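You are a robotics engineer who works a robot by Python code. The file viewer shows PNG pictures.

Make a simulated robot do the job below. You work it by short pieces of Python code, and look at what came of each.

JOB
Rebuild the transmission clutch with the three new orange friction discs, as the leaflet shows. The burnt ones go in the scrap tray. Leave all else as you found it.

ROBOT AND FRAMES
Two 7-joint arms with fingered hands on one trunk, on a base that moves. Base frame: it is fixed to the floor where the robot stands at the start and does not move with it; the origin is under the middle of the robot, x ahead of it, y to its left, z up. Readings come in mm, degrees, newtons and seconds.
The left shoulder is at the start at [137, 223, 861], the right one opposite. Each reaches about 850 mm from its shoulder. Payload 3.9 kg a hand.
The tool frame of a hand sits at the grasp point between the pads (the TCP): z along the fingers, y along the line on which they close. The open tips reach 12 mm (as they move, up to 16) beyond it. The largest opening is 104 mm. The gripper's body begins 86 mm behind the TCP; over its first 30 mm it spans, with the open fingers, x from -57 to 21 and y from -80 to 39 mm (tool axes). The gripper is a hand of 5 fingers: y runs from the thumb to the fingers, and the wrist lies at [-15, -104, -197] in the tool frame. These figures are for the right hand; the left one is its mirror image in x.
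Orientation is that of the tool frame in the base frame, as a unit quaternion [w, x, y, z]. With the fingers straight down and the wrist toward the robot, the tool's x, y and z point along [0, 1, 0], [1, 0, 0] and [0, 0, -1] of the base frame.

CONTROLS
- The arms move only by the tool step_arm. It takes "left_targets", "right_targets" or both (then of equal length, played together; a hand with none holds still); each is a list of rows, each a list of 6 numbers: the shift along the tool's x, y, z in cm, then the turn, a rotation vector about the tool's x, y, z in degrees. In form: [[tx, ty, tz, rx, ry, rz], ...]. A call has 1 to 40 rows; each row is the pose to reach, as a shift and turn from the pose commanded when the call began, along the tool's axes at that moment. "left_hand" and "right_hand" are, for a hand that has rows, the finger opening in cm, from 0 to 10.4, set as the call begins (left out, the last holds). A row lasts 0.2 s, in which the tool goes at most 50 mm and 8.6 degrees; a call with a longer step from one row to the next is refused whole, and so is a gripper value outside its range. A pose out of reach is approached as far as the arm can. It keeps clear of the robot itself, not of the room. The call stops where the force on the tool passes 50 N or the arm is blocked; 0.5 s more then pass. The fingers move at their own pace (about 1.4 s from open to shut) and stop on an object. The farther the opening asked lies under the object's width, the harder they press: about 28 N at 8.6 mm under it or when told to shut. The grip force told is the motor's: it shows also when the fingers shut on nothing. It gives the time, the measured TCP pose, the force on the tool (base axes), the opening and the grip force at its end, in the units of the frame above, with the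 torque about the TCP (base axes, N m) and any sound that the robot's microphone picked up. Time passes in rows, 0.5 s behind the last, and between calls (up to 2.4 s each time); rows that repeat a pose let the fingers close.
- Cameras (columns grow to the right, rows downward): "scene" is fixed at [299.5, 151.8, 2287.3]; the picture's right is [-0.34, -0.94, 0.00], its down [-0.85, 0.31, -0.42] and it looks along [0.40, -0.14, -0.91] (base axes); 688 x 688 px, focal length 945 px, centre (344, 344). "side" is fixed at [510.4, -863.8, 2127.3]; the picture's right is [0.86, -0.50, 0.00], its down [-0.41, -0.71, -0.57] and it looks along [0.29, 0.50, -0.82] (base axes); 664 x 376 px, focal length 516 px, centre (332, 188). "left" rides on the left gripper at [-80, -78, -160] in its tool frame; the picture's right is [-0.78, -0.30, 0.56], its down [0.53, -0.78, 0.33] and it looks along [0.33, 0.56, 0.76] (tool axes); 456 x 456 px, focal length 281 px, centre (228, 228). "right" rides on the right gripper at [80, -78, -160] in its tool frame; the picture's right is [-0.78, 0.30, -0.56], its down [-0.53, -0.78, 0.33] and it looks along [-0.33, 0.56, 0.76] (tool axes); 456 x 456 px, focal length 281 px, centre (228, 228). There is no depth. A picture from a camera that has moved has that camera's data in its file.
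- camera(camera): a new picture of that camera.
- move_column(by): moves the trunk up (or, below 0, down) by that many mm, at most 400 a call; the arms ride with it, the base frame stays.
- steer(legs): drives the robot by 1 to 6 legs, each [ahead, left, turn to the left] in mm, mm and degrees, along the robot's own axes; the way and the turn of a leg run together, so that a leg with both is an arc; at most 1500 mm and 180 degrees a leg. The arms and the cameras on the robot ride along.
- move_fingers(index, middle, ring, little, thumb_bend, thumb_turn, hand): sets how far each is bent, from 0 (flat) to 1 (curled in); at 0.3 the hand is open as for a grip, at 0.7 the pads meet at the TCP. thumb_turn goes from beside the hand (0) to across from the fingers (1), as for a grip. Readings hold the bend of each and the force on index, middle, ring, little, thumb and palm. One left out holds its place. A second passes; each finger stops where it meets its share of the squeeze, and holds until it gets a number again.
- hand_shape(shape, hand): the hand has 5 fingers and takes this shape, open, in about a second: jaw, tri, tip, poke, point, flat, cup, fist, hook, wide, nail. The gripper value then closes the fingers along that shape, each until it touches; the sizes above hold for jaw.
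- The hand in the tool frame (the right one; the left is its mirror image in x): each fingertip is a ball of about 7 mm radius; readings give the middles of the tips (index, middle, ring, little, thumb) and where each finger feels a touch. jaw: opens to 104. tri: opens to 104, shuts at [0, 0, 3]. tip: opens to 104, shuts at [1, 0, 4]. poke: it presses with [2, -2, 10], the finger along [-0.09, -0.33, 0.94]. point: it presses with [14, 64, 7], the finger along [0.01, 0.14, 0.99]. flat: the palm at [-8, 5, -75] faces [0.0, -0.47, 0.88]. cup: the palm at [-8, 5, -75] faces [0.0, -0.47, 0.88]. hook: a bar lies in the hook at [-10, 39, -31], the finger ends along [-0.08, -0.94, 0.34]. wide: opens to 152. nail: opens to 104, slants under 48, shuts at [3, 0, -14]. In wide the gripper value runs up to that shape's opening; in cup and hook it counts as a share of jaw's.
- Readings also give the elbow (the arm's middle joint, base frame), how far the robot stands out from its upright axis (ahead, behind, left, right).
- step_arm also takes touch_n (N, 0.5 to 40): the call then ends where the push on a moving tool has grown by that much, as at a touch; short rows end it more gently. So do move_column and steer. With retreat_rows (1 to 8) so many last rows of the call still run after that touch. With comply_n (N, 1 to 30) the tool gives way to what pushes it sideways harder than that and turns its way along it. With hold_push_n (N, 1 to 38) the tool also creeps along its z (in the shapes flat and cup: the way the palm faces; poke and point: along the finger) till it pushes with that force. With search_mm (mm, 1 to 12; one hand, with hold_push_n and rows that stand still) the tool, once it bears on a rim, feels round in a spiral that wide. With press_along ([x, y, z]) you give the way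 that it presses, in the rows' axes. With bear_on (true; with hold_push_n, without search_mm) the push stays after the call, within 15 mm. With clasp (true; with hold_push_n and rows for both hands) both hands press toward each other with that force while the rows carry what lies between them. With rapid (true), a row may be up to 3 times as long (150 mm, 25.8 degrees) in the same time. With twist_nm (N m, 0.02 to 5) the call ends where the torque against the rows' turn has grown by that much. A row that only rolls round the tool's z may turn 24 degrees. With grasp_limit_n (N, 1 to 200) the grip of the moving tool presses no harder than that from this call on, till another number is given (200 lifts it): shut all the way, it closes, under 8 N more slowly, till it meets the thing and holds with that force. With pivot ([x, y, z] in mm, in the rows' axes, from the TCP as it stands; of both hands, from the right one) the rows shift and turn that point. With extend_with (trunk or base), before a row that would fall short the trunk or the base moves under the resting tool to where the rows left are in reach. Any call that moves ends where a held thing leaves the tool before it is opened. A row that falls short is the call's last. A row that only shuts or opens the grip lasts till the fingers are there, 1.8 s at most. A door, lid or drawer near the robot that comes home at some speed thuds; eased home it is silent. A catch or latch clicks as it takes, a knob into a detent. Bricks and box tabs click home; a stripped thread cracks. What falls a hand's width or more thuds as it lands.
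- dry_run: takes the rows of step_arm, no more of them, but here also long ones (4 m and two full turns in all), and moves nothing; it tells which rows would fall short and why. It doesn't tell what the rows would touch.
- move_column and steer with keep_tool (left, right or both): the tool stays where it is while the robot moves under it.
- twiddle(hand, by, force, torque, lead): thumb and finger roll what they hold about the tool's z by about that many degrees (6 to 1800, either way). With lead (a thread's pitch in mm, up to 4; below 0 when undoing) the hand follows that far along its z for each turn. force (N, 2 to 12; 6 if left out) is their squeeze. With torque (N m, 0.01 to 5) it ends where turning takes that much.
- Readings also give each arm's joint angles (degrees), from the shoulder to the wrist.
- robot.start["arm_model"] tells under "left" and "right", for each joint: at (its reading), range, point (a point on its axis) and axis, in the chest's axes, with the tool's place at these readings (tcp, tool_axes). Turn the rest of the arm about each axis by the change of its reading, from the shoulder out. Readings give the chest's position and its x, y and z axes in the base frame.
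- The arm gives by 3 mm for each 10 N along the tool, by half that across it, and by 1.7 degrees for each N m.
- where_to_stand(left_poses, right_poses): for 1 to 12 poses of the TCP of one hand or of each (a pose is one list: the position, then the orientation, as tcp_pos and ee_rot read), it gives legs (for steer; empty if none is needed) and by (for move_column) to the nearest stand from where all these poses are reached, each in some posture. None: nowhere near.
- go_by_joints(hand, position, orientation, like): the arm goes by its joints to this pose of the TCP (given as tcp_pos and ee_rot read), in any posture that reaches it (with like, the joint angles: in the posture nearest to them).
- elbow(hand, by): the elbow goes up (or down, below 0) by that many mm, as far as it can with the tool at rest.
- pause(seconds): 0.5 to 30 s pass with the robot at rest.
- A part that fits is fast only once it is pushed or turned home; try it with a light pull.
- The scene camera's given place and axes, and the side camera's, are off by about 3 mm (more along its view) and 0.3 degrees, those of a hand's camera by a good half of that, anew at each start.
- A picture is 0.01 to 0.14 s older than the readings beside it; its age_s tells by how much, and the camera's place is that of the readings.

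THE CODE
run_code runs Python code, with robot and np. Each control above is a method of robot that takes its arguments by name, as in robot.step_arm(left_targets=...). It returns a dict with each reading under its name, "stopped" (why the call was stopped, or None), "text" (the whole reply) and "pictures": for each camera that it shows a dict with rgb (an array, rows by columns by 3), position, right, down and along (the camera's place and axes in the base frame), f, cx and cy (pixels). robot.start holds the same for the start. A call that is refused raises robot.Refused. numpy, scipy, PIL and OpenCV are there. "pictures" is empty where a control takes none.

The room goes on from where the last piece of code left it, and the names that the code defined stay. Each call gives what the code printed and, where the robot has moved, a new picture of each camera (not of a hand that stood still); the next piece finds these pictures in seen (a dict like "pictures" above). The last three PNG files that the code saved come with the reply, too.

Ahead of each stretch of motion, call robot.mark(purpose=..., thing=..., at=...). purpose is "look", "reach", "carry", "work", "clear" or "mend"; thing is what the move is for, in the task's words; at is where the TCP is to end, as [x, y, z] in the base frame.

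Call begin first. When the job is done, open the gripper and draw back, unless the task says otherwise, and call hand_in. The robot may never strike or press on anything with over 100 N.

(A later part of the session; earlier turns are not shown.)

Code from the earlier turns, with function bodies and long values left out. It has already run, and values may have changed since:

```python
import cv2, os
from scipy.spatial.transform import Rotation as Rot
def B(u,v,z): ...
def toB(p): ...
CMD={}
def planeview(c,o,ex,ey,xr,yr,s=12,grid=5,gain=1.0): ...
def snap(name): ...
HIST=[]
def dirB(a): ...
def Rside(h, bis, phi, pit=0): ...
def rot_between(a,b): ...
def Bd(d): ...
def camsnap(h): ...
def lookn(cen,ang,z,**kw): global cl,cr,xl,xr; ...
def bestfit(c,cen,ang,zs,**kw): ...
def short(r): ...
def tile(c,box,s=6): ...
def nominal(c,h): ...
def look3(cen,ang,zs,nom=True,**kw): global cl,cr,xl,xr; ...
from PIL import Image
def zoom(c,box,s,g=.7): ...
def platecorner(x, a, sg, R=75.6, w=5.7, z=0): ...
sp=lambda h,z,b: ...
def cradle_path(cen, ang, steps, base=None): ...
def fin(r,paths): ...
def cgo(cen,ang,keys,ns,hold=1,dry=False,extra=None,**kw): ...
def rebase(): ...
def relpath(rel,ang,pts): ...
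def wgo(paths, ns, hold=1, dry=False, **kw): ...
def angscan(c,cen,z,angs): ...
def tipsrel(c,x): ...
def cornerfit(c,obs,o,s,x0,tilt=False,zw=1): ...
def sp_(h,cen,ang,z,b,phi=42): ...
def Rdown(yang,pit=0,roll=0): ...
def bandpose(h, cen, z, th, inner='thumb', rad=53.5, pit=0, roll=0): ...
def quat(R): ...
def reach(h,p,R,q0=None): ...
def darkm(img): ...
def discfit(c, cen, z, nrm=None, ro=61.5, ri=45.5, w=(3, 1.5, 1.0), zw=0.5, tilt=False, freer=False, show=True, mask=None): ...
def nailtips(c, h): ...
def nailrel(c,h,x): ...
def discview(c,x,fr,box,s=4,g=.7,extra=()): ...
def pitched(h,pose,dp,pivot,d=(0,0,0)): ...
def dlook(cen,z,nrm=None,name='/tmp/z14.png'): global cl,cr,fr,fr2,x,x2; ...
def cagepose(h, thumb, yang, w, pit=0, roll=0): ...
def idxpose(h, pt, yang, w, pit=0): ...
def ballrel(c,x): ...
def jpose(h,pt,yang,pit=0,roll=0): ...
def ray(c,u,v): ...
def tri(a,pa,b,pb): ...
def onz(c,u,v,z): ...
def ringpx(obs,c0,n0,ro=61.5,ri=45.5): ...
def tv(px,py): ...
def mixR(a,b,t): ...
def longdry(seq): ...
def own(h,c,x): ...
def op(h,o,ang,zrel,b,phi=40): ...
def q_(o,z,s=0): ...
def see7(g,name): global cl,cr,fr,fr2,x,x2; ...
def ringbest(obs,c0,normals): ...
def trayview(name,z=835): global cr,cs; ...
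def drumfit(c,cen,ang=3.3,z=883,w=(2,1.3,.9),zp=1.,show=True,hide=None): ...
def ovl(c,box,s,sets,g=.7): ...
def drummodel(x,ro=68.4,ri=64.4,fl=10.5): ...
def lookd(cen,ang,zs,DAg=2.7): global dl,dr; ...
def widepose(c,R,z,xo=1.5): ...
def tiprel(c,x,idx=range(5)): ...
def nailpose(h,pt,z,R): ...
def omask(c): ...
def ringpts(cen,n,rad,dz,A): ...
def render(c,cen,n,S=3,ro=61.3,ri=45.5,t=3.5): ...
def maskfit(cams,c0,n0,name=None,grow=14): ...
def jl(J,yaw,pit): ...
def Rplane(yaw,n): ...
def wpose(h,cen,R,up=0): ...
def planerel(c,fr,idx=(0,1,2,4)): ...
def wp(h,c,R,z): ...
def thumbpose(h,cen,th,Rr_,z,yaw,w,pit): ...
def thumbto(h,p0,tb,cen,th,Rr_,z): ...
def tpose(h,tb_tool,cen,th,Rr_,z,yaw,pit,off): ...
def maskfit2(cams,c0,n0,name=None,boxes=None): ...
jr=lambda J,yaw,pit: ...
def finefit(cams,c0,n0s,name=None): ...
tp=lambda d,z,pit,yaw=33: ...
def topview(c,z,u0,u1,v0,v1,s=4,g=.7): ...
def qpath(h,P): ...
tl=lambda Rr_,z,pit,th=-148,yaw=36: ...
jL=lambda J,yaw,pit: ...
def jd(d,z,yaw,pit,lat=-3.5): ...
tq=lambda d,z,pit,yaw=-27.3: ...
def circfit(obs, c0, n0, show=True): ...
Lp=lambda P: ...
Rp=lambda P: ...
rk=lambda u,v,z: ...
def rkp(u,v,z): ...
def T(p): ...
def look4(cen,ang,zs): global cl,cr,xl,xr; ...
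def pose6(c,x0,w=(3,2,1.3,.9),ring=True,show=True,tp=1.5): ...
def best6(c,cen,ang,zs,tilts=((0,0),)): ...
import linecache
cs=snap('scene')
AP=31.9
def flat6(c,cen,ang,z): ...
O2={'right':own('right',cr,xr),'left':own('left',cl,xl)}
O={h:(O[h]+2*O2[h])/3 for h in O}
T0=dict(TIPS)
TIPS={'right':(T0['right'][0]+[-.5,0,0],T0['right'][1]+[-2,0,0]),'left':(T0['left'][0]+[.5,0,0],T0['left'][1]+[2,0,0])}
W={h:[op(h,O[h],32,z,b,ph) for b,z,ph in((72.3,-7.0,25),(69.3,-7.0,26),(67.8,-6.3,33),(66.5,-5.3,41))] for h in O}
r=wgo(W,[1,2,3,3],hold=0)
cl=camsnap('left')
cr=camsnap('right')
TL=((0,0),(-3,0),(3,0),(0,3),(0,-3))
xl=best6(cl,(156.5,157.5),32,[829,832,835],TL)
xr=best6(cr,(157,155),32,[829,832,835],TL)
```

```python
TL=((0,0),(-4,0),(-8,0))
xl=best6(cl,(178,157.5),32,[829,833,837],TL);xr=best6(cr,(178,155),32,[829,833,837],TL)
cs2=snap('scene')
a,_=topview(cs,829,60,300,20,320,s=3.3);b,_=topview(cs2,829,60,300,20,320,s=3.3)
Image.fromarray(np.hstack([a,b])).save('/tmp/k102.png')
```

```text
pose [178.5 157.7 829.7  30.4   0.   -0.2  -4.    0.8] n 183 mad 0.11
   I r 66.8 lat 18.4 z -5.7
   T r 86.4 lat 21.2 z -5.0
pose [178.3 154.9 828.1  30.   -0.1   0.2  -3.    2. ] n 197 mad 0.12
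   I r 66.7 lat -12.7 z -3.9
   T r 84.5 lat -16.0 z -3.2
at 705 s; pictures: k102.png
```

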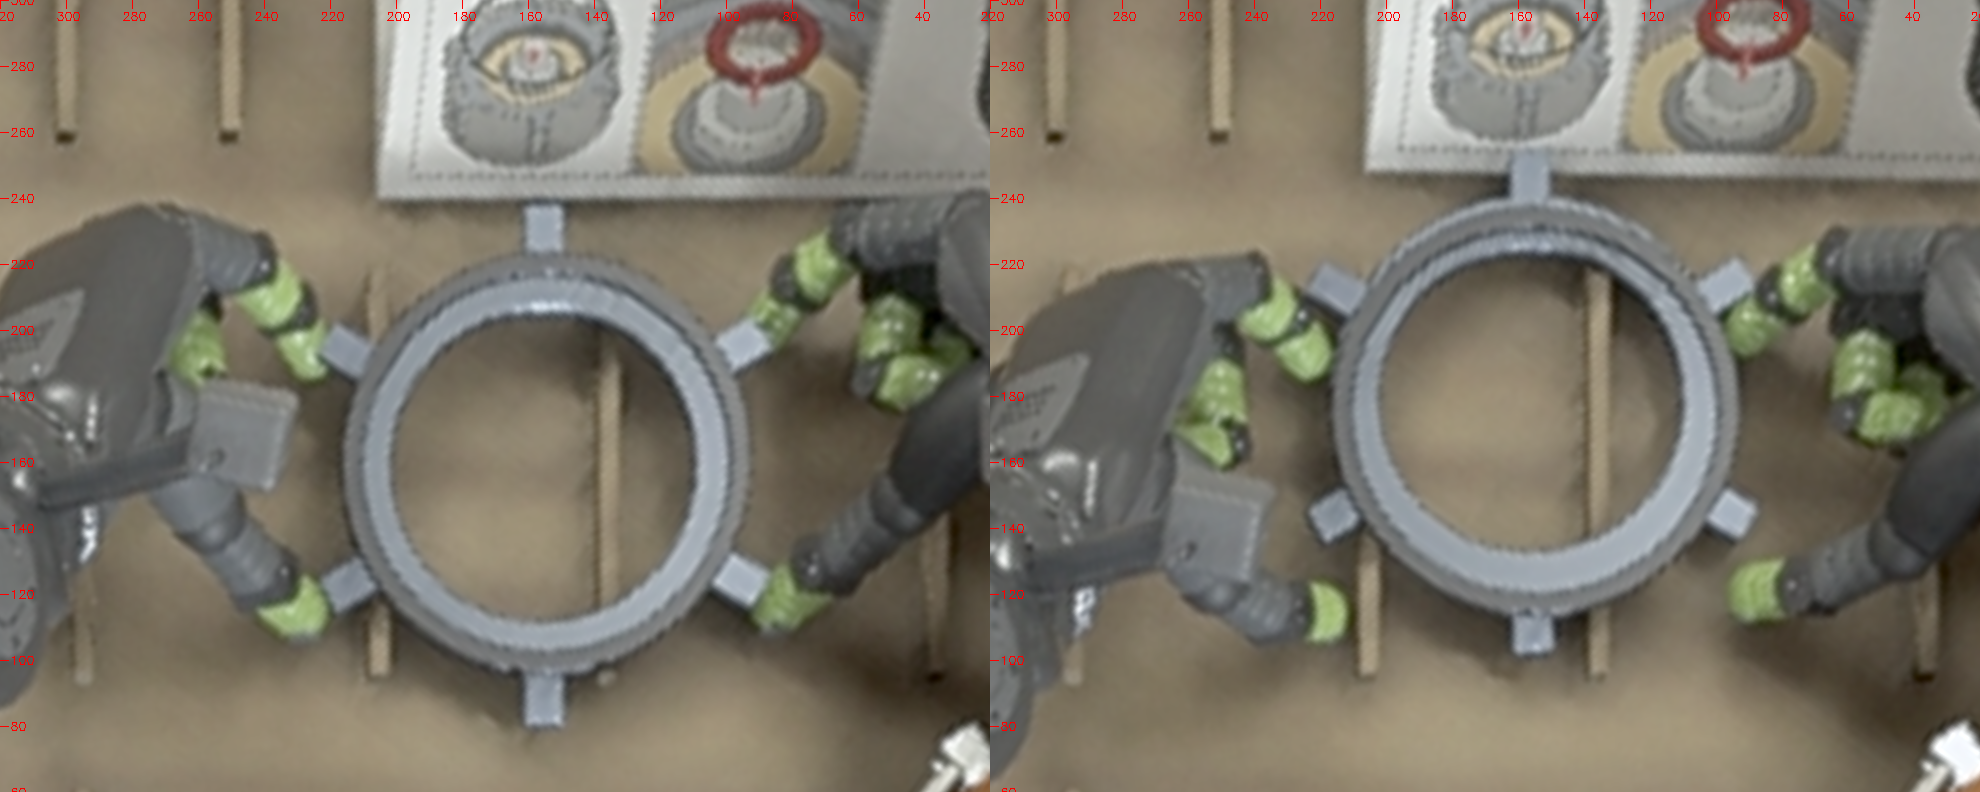

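```python
ks=sorted([k for k in linecache.cache if k.startswith('code')],key=lambda k:int(k[4:]))
hits=[k for k in ks if 'pressure plate' in ''.join(linecache.cache[k][2])]
print(hits)
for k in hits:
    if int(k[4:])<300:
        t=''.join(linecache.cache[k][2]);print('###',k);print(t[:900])
```

```text
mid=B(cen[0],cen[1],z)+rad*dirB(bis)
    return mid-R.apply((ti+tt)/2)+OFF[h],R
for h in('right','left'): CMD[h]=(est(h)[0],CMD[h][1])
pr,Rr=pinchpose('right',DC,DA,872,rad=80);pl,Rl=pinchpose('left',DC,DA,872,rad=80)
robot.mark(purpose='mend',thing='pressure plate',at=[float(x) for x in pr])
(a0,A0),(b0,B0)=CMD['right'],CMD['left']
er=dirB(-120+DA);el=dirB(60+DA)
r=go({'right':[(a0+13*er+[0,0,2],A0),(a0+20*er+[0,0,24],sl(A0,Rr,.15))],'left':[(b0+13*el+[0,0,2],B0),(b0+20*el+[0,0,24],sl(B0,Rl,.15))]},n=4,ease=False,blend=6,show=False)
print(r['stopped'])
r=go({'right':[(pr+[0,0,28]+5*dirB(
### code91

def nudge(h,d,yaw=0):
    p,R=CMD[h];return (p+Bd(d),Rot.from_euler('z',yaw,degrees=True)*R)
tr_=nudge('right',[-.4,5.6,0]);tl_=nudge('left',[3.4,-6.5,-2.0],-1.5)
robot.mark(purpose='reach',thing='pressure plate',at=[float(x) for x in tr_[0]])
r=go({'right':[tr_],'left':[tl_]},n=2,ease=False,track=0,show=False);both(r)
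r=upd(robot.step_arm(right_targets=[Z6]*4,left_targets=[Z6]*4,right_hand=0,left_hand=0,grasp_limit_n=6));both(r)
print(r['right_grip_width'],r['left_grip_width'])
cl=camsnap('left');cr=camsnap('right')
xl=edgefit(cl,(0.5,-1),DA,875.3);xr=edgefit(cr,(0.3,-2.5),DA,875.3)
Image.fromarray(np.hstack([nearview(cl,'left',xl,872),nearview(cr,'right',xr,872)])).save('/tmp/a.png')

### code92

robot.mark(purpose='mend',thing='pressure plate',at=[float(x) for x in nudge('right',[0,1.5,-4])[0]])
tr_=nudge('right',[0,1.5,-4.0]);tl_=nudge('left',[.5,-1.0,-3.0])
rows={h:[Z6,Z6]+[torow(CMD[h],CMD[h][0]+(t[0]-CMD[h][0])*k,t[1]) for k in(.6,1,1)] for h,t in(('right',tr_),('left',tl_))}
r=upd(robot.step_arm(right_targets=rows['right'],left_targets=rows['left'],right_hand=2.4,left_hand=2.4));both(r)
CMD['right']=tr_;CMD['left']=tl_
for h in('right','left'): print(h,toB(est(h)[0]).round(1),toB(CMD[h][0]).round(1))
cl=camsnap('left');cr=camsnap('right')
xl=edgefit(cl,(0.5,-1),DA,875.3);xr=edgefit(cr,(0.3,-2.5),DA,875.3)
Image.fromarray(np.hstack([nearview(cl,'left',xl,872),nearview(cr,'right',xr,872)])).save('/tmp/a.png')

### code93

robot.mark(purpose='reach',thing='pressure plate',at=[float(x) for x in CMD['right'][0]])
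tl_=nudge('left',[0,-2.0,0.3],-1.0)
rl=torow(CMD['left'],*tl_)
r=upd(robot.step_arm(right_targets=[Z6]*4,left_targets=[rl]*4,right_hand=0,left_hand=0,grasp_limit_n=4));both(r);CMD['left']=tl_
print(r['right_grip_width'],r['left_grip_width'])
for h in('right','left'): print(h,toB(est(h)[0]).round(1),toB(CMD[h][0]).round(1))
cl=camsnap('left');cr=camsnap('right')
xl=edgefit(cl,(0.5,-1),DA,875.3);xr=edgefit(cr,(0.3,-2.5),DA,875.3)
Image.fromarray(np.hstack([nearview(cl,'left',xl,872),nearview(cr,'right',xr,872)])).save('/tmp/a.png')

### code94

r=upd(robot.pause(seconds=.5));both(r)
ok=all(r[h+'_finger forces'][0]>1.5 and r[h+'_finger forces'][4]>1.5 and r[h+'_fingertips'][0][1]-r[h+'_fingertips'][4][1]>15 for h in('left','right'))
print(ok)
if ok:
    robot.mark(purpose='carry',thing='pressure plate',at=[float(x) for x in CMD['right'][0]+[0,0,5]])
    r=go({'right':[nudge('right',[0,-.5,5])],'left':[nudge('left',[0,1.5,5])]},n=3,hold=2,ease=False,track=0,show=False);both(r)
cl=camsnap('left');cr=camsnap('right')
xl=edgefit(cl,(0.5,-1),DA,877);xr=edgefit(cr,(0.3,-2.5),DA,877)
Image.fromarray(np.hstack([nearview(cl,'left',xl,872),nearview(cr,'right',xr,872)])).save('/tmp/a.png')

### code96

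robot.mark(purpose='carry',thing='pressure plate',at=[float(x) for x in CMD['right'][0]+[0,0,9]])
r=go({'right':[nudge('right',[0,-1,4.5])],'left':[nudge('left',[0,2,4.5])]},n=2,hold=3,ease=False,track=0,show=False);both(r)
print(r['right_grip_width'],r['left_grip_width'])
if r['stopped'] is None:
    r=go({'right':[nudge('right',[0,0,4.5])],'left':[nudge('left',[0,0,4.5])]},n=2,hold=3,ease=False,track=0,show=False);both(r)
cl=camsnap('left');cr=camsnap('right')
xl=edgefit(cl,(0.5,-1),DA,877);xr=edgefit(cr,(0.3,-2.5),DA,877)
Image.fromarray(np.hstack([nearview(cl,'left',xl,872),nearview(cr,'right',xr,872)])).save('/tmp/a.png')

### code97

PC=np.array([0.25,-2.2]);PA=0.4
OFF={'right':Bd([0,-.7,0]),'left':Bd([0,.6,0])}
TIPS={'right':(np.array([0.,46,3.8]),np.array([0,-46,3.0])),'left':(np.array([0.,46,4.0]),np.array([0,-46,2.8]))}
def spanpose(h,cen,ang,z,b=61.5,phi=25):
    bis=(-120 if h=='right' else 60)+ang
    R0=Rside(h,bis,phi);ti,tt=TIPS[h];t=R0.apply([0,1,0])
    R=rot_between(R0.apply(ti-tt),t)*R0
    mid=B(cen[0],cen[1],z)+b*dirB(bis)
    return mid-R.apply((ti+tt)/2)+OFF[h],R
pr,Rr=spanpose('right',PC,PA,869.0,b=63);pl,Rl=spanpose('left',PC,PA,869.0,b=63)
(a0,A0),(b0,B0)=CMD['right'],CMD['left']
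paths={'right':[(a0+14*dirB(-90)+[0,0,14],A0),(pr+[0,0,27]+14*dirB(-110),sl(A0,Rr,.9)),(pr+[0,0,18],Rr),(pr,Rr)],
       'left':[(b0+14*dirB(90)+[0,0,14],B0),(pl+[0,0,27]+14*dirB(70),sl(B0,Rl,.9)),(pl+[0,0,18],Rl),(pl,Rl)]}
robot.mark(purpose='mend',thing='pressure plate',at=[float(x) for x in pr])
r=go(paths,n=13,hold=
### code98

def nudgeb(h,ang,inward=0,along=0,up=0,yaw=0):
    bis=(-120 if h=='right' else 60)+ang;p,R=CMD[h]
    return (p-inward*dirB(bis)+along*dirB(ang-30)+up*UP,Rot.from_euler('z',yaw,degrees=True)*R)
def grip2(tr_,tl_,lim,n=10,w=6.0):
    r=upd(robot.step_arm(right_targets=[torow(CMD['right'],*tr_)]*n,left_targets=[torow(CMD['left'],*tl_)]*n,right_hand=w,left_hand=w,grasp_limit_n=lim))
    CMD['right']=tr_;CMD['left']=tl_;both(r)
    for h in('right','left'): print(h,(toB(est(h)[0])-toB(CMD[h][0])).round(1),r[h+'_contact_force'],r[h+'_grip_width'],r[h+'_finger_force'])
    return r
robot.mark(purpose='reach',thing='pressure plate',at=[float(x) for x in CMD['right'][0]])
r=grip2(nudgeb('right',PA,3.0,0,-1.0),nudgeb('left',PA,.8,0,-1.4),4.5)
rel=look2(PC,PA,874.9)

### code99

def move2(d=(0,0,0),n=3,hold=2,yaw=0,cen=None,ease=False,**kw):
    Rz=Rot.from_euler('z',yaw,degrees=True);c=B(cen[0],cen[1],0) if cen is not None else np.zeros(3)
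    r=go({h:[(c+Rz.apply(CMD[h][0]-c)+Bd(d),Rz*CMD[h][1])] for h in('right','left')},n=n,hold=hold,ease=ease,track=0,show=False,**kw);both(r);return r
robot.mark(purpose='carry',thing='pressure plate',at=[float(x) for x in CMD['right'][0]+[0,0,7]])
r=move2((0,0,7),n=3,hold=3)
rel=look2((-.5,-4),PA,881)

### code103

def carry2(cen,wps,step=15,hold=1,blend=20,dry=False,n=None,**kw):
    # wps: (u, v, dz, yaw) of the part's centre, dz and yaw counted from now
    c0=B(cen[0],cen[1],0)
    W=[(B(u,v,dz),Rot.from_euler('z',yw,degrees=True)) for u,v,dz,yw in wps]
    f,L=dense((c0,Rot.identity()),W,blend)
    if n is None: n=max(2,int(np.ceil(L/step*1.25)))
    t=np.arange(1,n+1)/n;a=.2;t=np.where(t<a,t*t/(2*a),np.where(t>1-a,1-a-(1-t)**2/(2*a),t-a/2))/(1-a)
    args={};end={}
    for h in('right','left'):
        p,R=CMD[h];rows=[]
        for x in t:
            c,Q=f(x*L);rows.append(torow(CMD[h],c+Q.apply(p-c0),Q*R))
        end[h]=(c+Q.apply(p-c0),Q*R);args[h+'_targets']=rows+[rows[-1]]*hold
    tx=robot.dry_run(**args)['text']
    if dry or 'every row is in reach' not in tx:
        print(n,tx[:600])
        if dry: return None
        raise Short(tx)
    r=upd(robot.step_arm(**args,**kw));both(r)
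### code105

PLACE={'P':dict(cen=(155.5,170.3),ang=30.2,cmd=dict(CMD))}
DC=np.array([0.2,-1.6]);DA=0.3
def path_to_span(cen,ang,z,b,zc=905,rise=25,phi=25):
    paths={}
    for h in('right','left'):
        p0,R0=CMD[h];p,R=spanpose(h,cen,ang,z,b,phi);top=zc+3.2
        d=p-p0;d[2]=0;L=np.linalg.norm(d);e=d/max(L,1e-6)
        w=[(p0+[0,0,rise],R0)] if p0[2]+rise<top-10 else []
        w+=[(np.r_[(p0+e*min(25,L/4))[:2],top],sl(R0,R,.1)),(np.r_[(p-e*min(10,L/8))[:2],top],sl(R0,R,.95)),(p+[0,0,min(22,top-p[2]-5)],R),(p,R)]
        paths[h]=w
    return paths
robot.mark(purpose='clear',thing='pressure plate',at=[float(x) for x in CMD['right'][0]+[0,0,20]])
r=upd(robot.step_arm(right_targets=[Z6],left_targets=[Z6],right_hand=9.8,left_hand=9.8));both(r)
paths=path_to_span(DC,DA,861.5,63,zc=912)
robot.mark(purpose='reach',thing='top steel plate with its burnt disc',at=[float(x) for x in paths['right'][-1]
at 705 s; pictures: none, as the robot has not moved
```

```python
def bpose(h,tool_pt,O_,rel,yang,phi):
    # put a point of the tool at rel from the part's centre O_ (board axes); tool y along yang
    R0=Rside(h,yang+(90 if h=='left' else -90),phi);ti,tt=TIPS[h];R=rot_between(R0.apply(ti-tt),R0.apply([0,1,0]))*R0
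    return B(*(np.array(O_[:3])+rel))-R.apply(tool_pt),R
TIPS=T0
O={'right':own('right',cr,xr),'left':own('left',cl,xl)};print(O)
for h,c in(('left',cl),('right',cr)): print(h,toB(c['tips'][0]).round(1),toB(c['tips'][4]).round(1))
OL=O['left'].copy();OL[2]=828.3;OR_=O['right'].copy();OR_[2]=827.4
c0=np.array([178.4,156.3,829])
WL=[bpose('left',TIPS['left'][0],OL,np.array(p)-c0,y,ph) for p,y,ph in(((194,228,833),0,40),((207,230,843),-8,38),((230,219,841.5),-19,36),((233,216.3,829.5),-20,36))]
mid=(TIPS['right'][0]+TIPS['right'][1])/2
WR=[bpose('right',mid,OR_,np.array(p)-c0,y,ph) for p,y,ph in(((156.5,87,825.5),2,40),((156.5,84,828),1.5,37),((156.5,83,830),1,34),((156.5,83,831),0,32))]
robot.mark(purpose='mend',thing='pressure plate with the snap ring',at=list(WL[-1][0]))
r=wgo({'left':WL,'right':WR},[2,2,3,2],hold=0)
cl=camsnap('left');cr=camsnap('right')
xl=best6(cl,(178.4,157.7),30.2,[829]);xr=best6(cr,(178.4,155),30.2,[828.5])
Image.fromarray(np.hstack([zoom(cl,(176,130,456,410),3),zoom(cr,(0,130,280,410),3)])).save('/tmp/k103.png')
```

```text
{'right': array([176.87483417, 154.68305988, 826.29015057,  30.0208547 ]), 'left': array([175.82001497, 157.32752138, 828.94067828,  30.4196643 ])}
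left [195.5 224.8 824.2] [116.4 221.5 824.9]
right [200.7  90.7 824.6] [122.2  89.6 825.1]
9 left hand would fall short: row 9 (row 9: the arm is stretched; short by 5.0 mm and 0.0 degrees; the last pose is in reach with the trunk moved by -100.0 mm; with extend_with the robot looks for a place from which the rows are in reach)
left fingertips at the last pose, as now bent (base frame): [[983.0, 193.0, 829.0], [943.0, 232.0, 865.0], [941.0, 250.0, 863.0], [940.0, 263.0, 861.0], [904.0, 198.0, 829.0]]
right fingertips at the last pose, as now bent (base frame): [[987.0, 53.0, 831.0], [955.0, 9.0, 870.0], [957.0, -10.0, 868.0], [960.0, -23.0, 868.0], [911.0, 31.0, 831.0]]
Traceback (most recent call last):
  File "code376", line 14, in <module>
    r=wgo({'left':WL,'right':WR},[2,2,3,2],hold=0)
  File "code148", line 22, in wgo
    raise Short(tx)
Short: left hand would fall short: row 9 (row 9: the arm is stretched; short by 5.0 mm and 0.0 degrees; the last pose is in reach with the trunk moved by -100.0 mm; with extend_with the robot looks for a place from which the rows are in reach)
left fingertips at the last pose, as now bent (base frame): [[983.0, 193.0, 829.0], [943.0, 232.0, 865.0], [941.0, 250.0, 863.0], [940.0, 263.0, 861.0], [904.0, 198.0, 829.0]]
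right fingertips at the last pose, as now bent (base frame): [[987.0, 53.0, 831.0], [955.0, 9.0, 870.0], [957.0, -10.0, 868.0], [960.0, -23.0, 868.0], [911.0, 31.0, 831.0]]
at 705 s; pictures: scene, side
```

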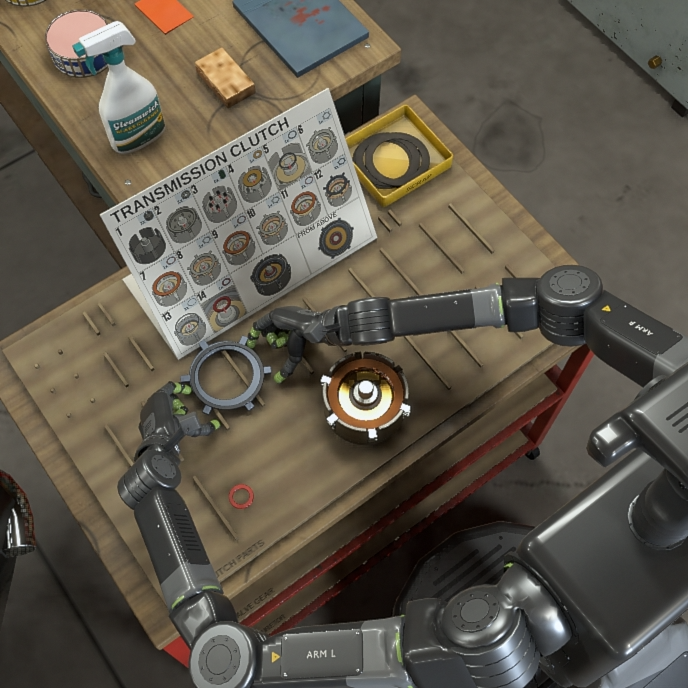

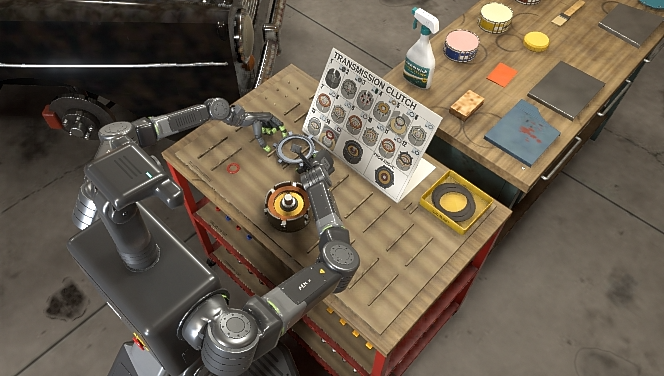

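```python
OL=O['left'].copy();OL[2]=828.6;OL[0]+=.5
WL=[bpose('left',TIPS['left'][0],OL,np.array(p)-c0,y,ph) for p,y,ph in(((194,229,833),0,39),((207,231,843),-5,36),((229.5,219.5,841.5),-11,32),((232.5,216.3,829.5),-12,32))]
r=wgo({'left':WL,'right':WR},[2,2,3,2],hold=0)
cl=camsnap('left');cr=camsnap('right')
xl=best6(cl,(178.4,157.7),30.2,[829]);xr=best6(cr,(178.4,155),30.2,[828.5])
Image.fromarray(np.hstack([zoom(cl,(176,130,456,410),3),zoom(cr,(0,130,280,410),3)])).save('/tmp/k103.png')
```

```text
t707.7 
  r z834.6 F[ 0.5  0.5 -0.3] | I 0.0 [0.1, 38.6, 3.6] None | T 0.0 [0.5, -39.9, 3.7] None
  l z833.1 F[-0.5  0.  -0.5] | I 0.0 [-0.2, 38.1, 4.1] None | T 0.0 [0.3, -39.5, 3.3] None
left [0.6 0.5 0.1] 61.4 0.0 [0.0, 0.1, 0.0, 0.1, 0.0, 0.0] [64.0, 39.7, -58.4, 44.1, 108.1, -53.8, -18.0]
right [0.8 0.3 1.3] 64.5 0.0 [0.0, 0.0, 0.0, 0.0, 0.0, 0.0] [71.6, 1.6, -86.5, 61.9, 39.7, -42.0, 87.6]
pose [177.6 158.6 828.7  30.2   0.2  -0.2  -4.1   0.9] n 199 mad 0.12
   I r 79.1 lat -17.2 z 0.9
   T r 76.8 lat -19.7 z 0.3
pose [177.1 155.1 828.9  30.1  -0.2   0.1  -3.2   2. ] n 190 mad 0.11
   I r 72.3 lat -23.2 z 2.5
   T r 94.6 lat -17.5 z 2.3
at 708 s; pictures: scene, right, left, side, k103.png
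```

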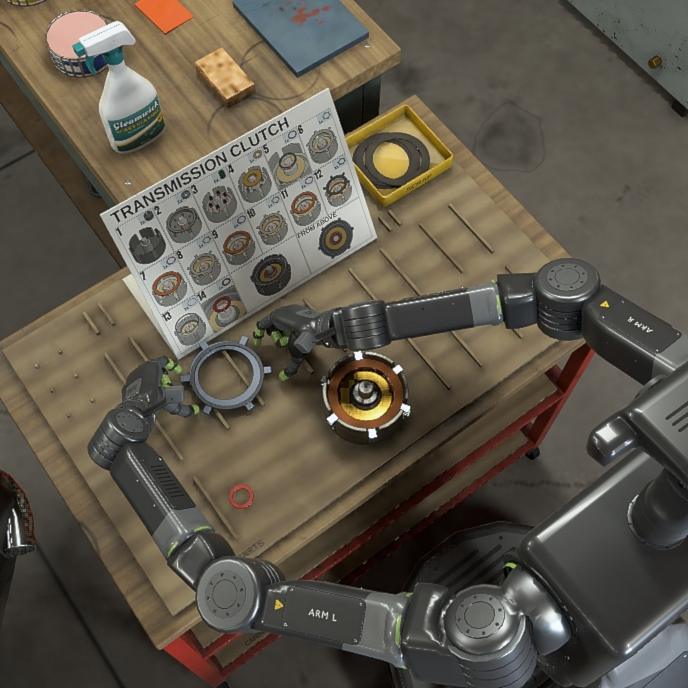

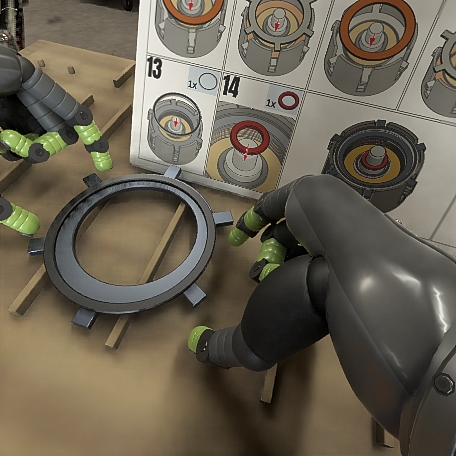

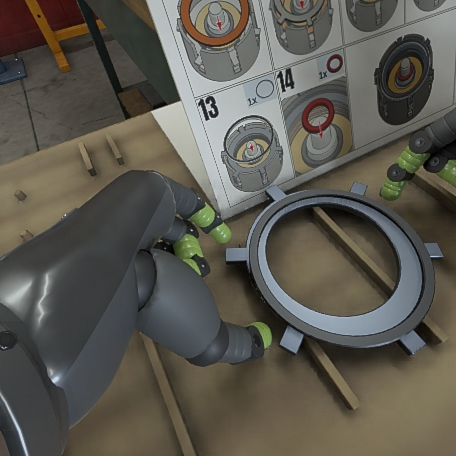

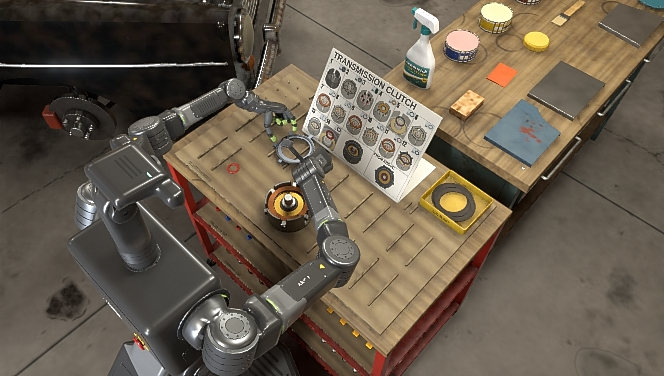

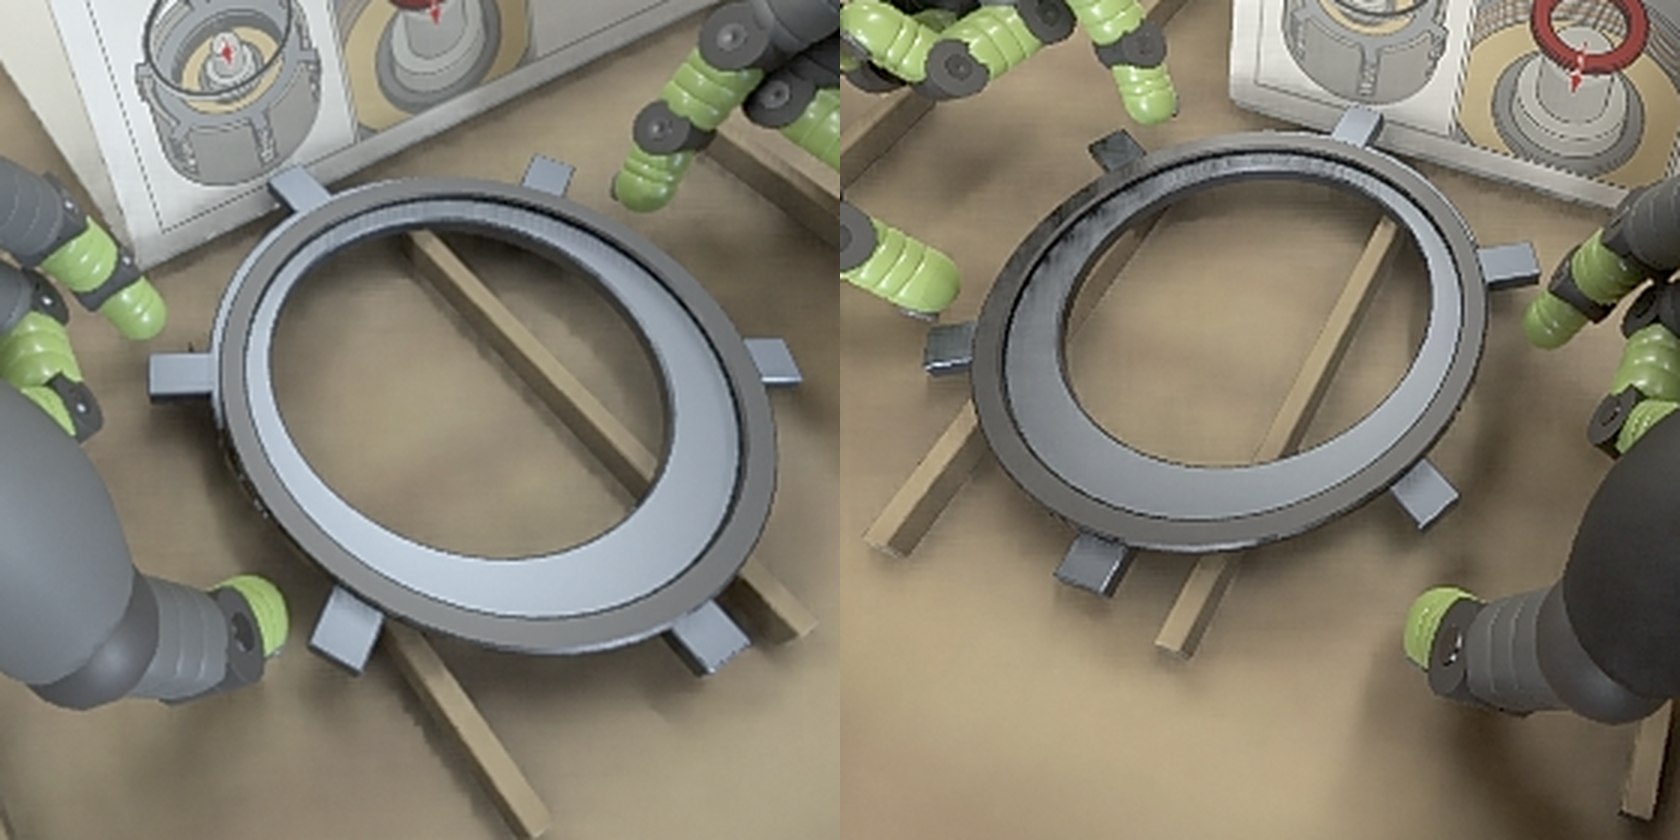

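```python
im,f=topview(cl,824.2,85,245,185,245,s=6)
for i in(0,4):
    t=toB(cl['tips'][i]);cv2.circle(im,f(t[0],t[1]),42,(255,0,0),1);print(t.round(1))
im2,f=topview(cr,824.2,85,245,110,170,s=6)
Image.fromarray(np.hstack([im,im2])).save('/tmp/k104.png')
```

```text
[231.8 218.7 829.7]
[155.9 234.9 829.4]
at 708 s; pictures: k104.png
```

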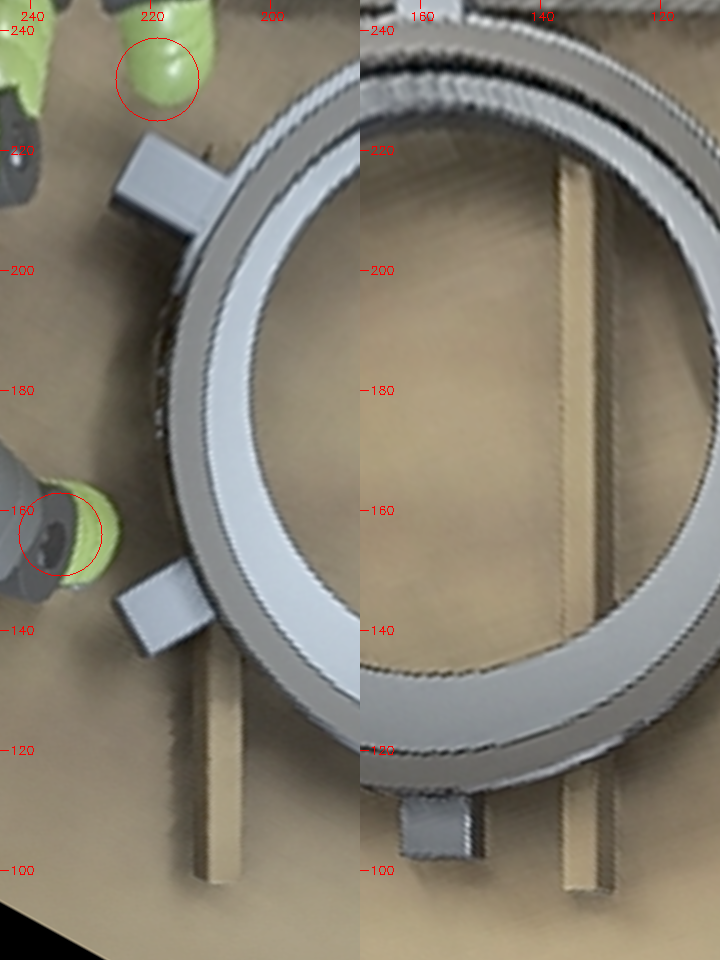

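```python
OL=own('left',cl,xl);cL=xl[:3].copy()
WL=[bpose('left',TIPS['left'][0],OL,np.array(p)-cL,y,ph) for p,y,ph in(((222,219.2,829.6),-12,32),((200,222.3,829.5),-9,32),((172,226.3,829.5),-1,32))]
robot.mark(purpose='mend',thing='pressure plate with the snap ring',at=list(WL[-1][0]))
r=wgo({'left':WL},[2,3,4],hold=0)
cl=camsnap('left');cr=camsnap('right');cs=snap('scene')
im,_=topview(cs,829,60,280,20,300,s=3.3)
Image.fromarray(np.hstack([zoom(cl,(176,130,456,372),3),zoom(cr,(0,130,280,372),3)])).save('/tmp/k105.png');Image.fromarray(im).save('/tmp/k106.png')
```

```text
t 710.0 [131.5 227.3 831.6] F None M [0.0, 0.0, -0.02] w 61.1 g 0.1 
      0 0.4 tip [-0.2, 38.1, 4.1] touch [0.8, 31.4, 5.3]
      1 0.0 tip [9.3, -4.6, -47.3] touch None
      4 0.1 tip [0.3, -39.5, 3.3] touch None
[-0.6  0.1 -0.3] [0.6, 0.2, 0.2] [58.2, 58.1, -67.5, 77.5, 98.1, -34.9, 12.9]
at 710 s; pictures: scene, left, side, k105.png, k106.png
```

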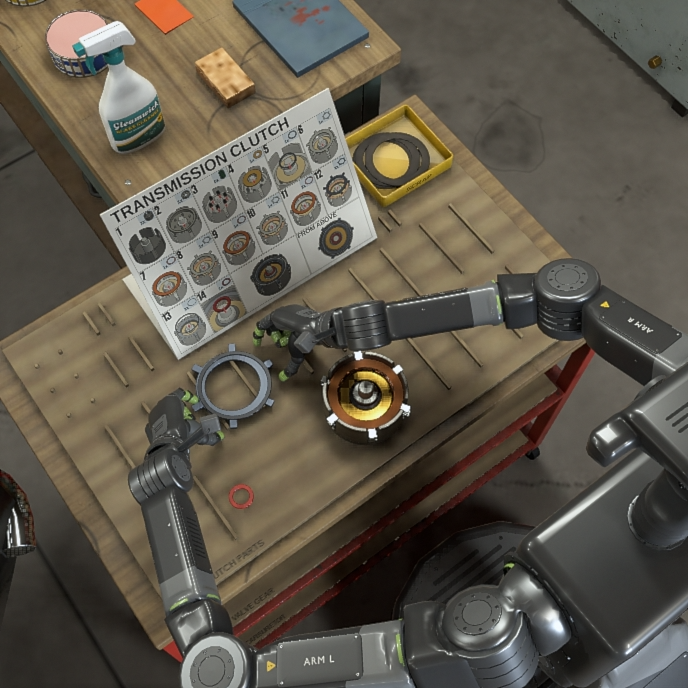

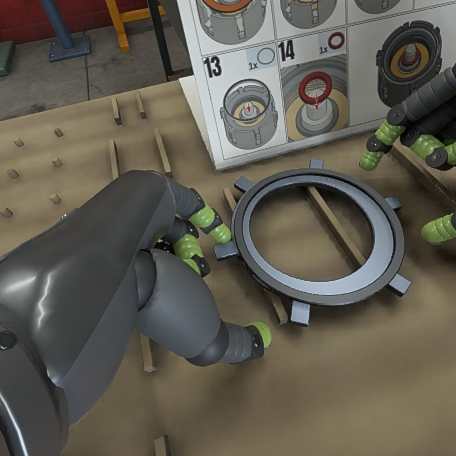

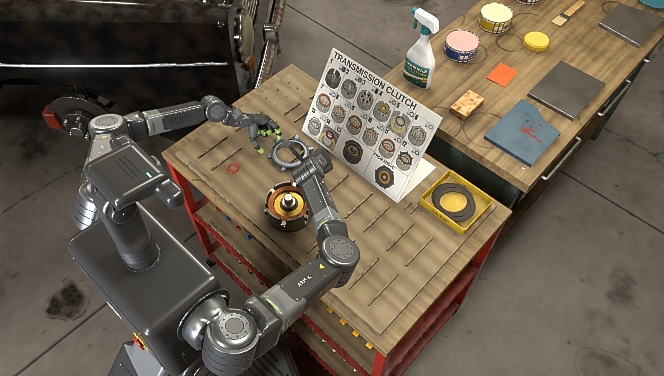

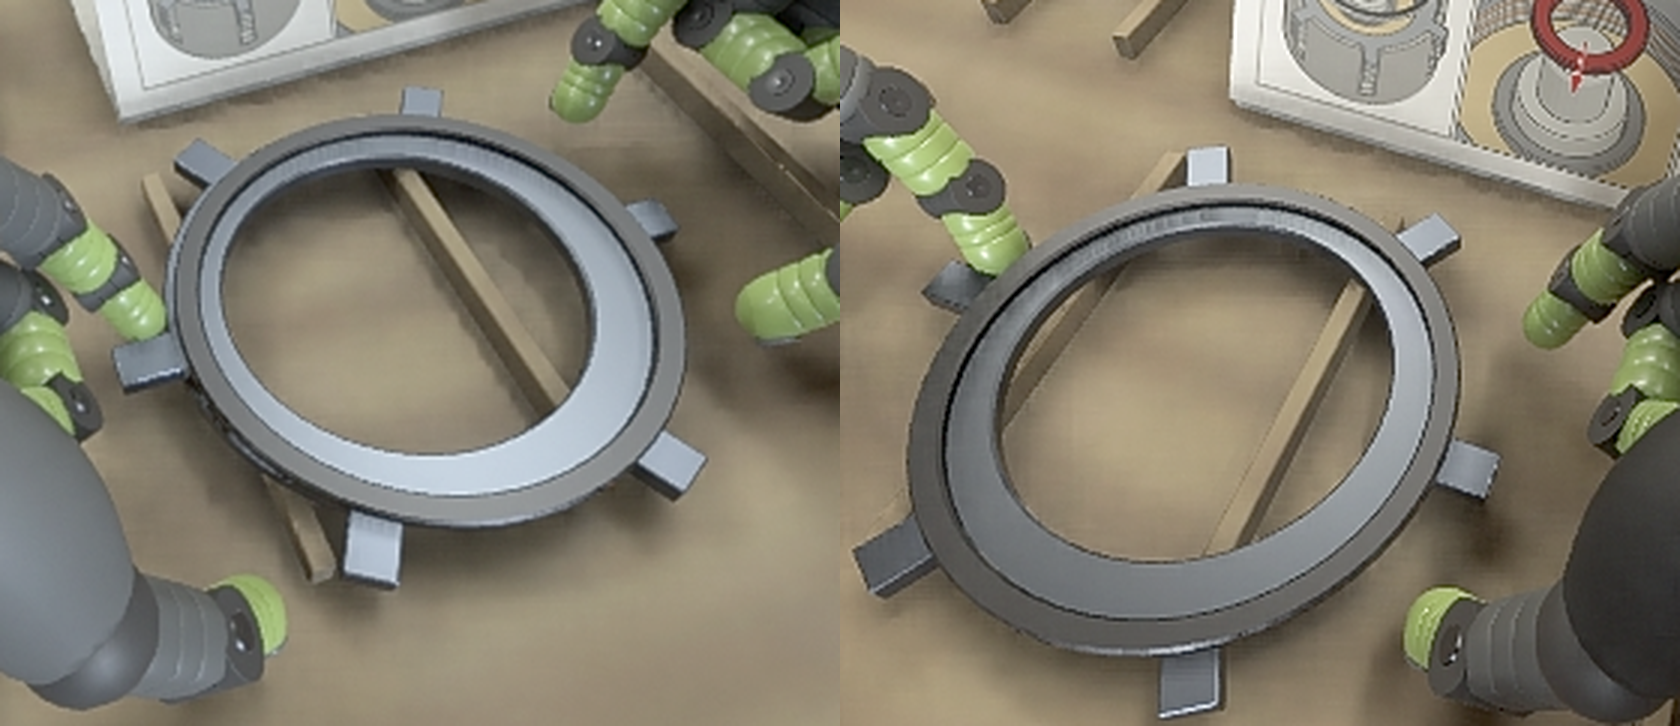

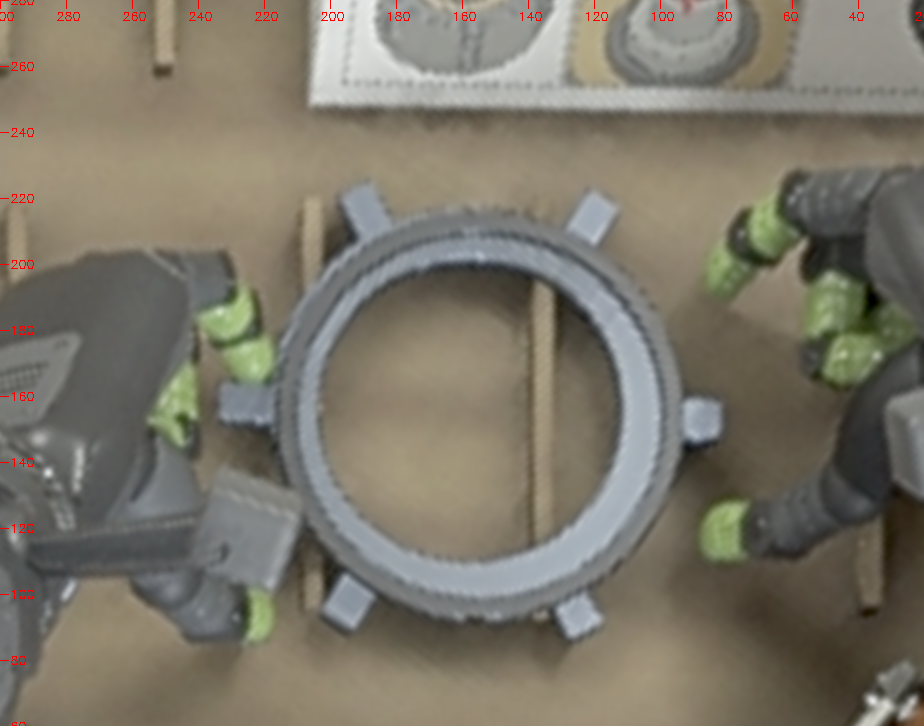

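```python
def f6(c,cen,ang,z,ro=(0,0),tl=(0,0)):
    x=pose6(c,[cen[0],cen[1],z,ang,*tl,*ro],show=False)[0];return pose6(c,x,w=(1.3,.9))[0]
xl=f6(cl,(154,159.5),-2,829,(-3.7,-1));xr=f6(cr,(154,156.5),-2,829,(-3.7,-.5))
# outer radius of the plate's band where the ring leaves it free
a=planeview(cl,B(*xl[:3]),dirB(-90),dirB(0),(-30,30),(40,72),s=14,grid=2,gain=1.4)
b=planeview(cr,B(*xr[:3]),dirB(-90),dirB(0),(-30,30),(40,72),s=14,grid=2,gain=1.4)
Image.fromarray(np.hstack([a,b])).save('/tmp/k107.png')
```

```text
pose [154.9 157.5 829.4  -2.2  -0.5  -0.6  -5.2   2.9] n 183 mad 0.15
   I r 66.6 lat -12.9 z 0.3
   T r 88.7 lat -24.3 z 0.6
pose [154.4 156.8 828.4  -2.2   0.   -0.4  -2.4  -1.5] n 186 mad 0.12
   I r 74.2 lat 41.9 z 3.8
   T r 76.5 lat -36.6 z 3.3
at 710 s; pictures: k107.png
```

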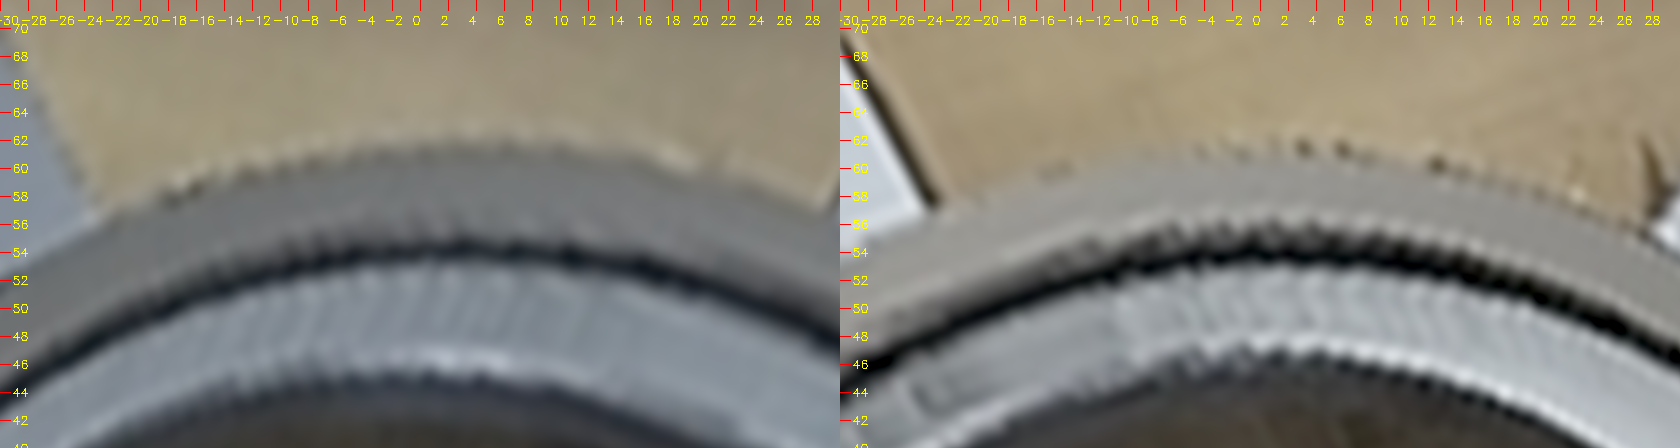

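```python
xl=f6(cl,(154,158.5),-2.2,829,(-3,-2.2));xr=f6(cr,(154.4,156.8),-2.2,828.6,(-3,-2.2))
ims=[]
for c,x,a in((cl,xl,60),(cr,xr,240),(cr,xr,300)):
    ims.append(planeview(c,B(*x[:3]),dirB(a-90),dirB(a),(-20,20),(40,72),s=14,grid=2,gain=1.4))
Image.fromarray(np.hstack(ims)).save('/tmp/k108.png')
```

```text
pose [154.6 157.7 830.   -2.5  -0.   -0.3  -2.3  -3.1] n 206 mad 0.14
   I r 66.6 lat -12.8 z 0.1
   T r 88.5 lat -23.8 z -0.1
pose [154.4 156.8 828.4  -2.2   0.   -0.4  -2.4  -1.5] n 186 mad 0.12
   I r 74.2 lat 41.9 z 3.8
   T r 76.5 lat -36.6 z 3.3
at 710 s; pictures: k108.png
```

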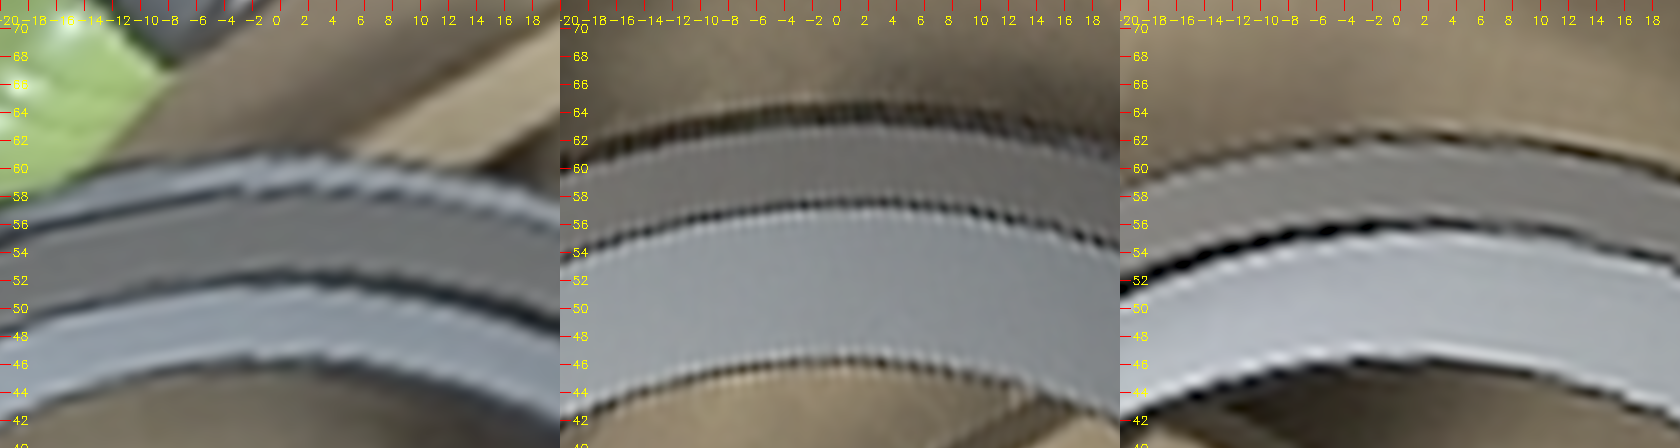

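```python
for h in('right','left'):
    A_=np.array([r_[h+'_fingertips'][0]+r_[h+'_fingertips'][4] for r_ in HIST if r_.get(h+'_shape')=='tip' and h+'_fingertips' in r_ and r_[h+'_fingertips'][0][1]<26])
    A_=np.unique(A_,axis=0);print(h,len(A_))
    for lo,hi in((4,9),(9,16),(16,26)):
        m=(A_[:,1]>=lo)&(A_[:,1]<hi)
        if m.any(): print('  ',m.sum(),A_[m].mean(0).round(1))
O={'right':own('right',cr,xr),'left':own('left',cl,xl)};print(O)
O['left'][2]-=.6
AP=-2.3
pol=lambda r,a,z=0:np.array([r*np.cos(np.radians(a)),r*np.sin(np.radians(a)),z])
tT=TIPS['right'][1];mR=(TIPS['right'][0]+TIPS['right'][1])/2;mL=(TIPS['left'][0]+TIPS['left'][1])/2
WR=[bpose('right',tT,O['right'],pol(75,228,1),-10,28),bpose('right',tT,O['right'],pol(68.3,227,.8),-12,28),bpose('right',tT,O['right'],pol(68.3,227,.8),-12,28),
    bpose('right',tT,O['right'],pol(75,232,0),-8,27),bpose('right',mR,O['right'],pol(70,270+AP,-3.7),AP,25)]
pl=bpose('left',mL,O['left'],pol(70,90+AP,-3.7),AP,25);p0,R0=CMD['left']
WL=[(p0+(pl[0]-p0)*k+Bd((0,3*np.sin(np.pi*k),0)),mixR(R0,pl[1],k) if False else Rot.from_rotvec((pl[1]*R0.inv()).as_rotvec()*k)*R0) for k in(.3,.55,.65,.85,1)]
robot.mark(purpose='mend',thing='snap ring on the pressure plate',at=list(WR[-1][0]))
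r=wgo({'right':WR,'left':WL},[3,2,1,1,2],hold=0)
cl=camsnap('left');cr=camsnap('right')
xl=f6(cl,(154.6,158),AP,829.3);xr=f6(cr,(154.4,156.8),AP,828.6)
Image.fromarray(np.hstack([zoom(cl,(176,130,456,410),3),zoom(cr,(0,130,280,410),3)])).save('/tmp/k109.png')
```

```text
right 17
   4 [ 2.   6.3  3.   0.6 -8.3  1.7]
   1 [  0.6   9.4   3.8   0.5 -14.1   3.1]
   11 [  0.3  21.7   3.9  -0.2 -23.    2.9]
left 14
   6 [ -1.3   7.2   4.7  -0.3 -10.    2.8]
   5 [ -1.   11.5   4.6  -0.1 -15.2   3. ]
   2 [  0.2  19.5   4.7   0.1 -21.    3.2]
{'right': array([155.20596905, 156.95858458, 826.35432554,  -2.23948167]), 'left': array([154.47574674, 158.5633869 , 828.45702632,  -2.47672227])}
t712.3 
  r z827.8 F[-0.  -0.1  0.1] | I 0.0 [0.1, 38.6, 3.6] None | T 0.0 [0.5, -39.9, 3.7] None
  l z827.3 F[-0.1 -0.3  0.4] | I 0.1 [-0.3, 38.6, 3.8] None | T 0.0 [0.3, -39.5, 3.3] None
right [-0.4  0.8  1.3] 64.5 0.0 [0.0, 0.0, 0.1, 0.0, 0.0, 0.0] [72.9, -3.0, -88.0, 58.7, 38.4, -49.4, 88.2]
left [-0.1 -0.6 -0.5] 63.8 0.1 [0.1, 0.0, 0.1, 0.1, 0.0, 0.0] [62.7, 53.1, -70.0, 71.9, 90.5, -38.1, 14.3]
pose [154.2 158.6 828.8  -2.5   0.   -0.2  -1.   -1.6] n 200 mad 0.09
   I r 69.7 lat -39.7 z -5.0
   T r 69.6 lat 38.4 z -5.4
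pose [155.3 156.6 829.5  -2.4   0.1  -0.2  -0.8  -0.2] n 199 mad 0.08
   I r 70.8 lat 39.2 z -3.4
   T r 70.1 lat -39.3 z -4.0
at 712 s; pictures: scene, right, left, side, k109.png
```

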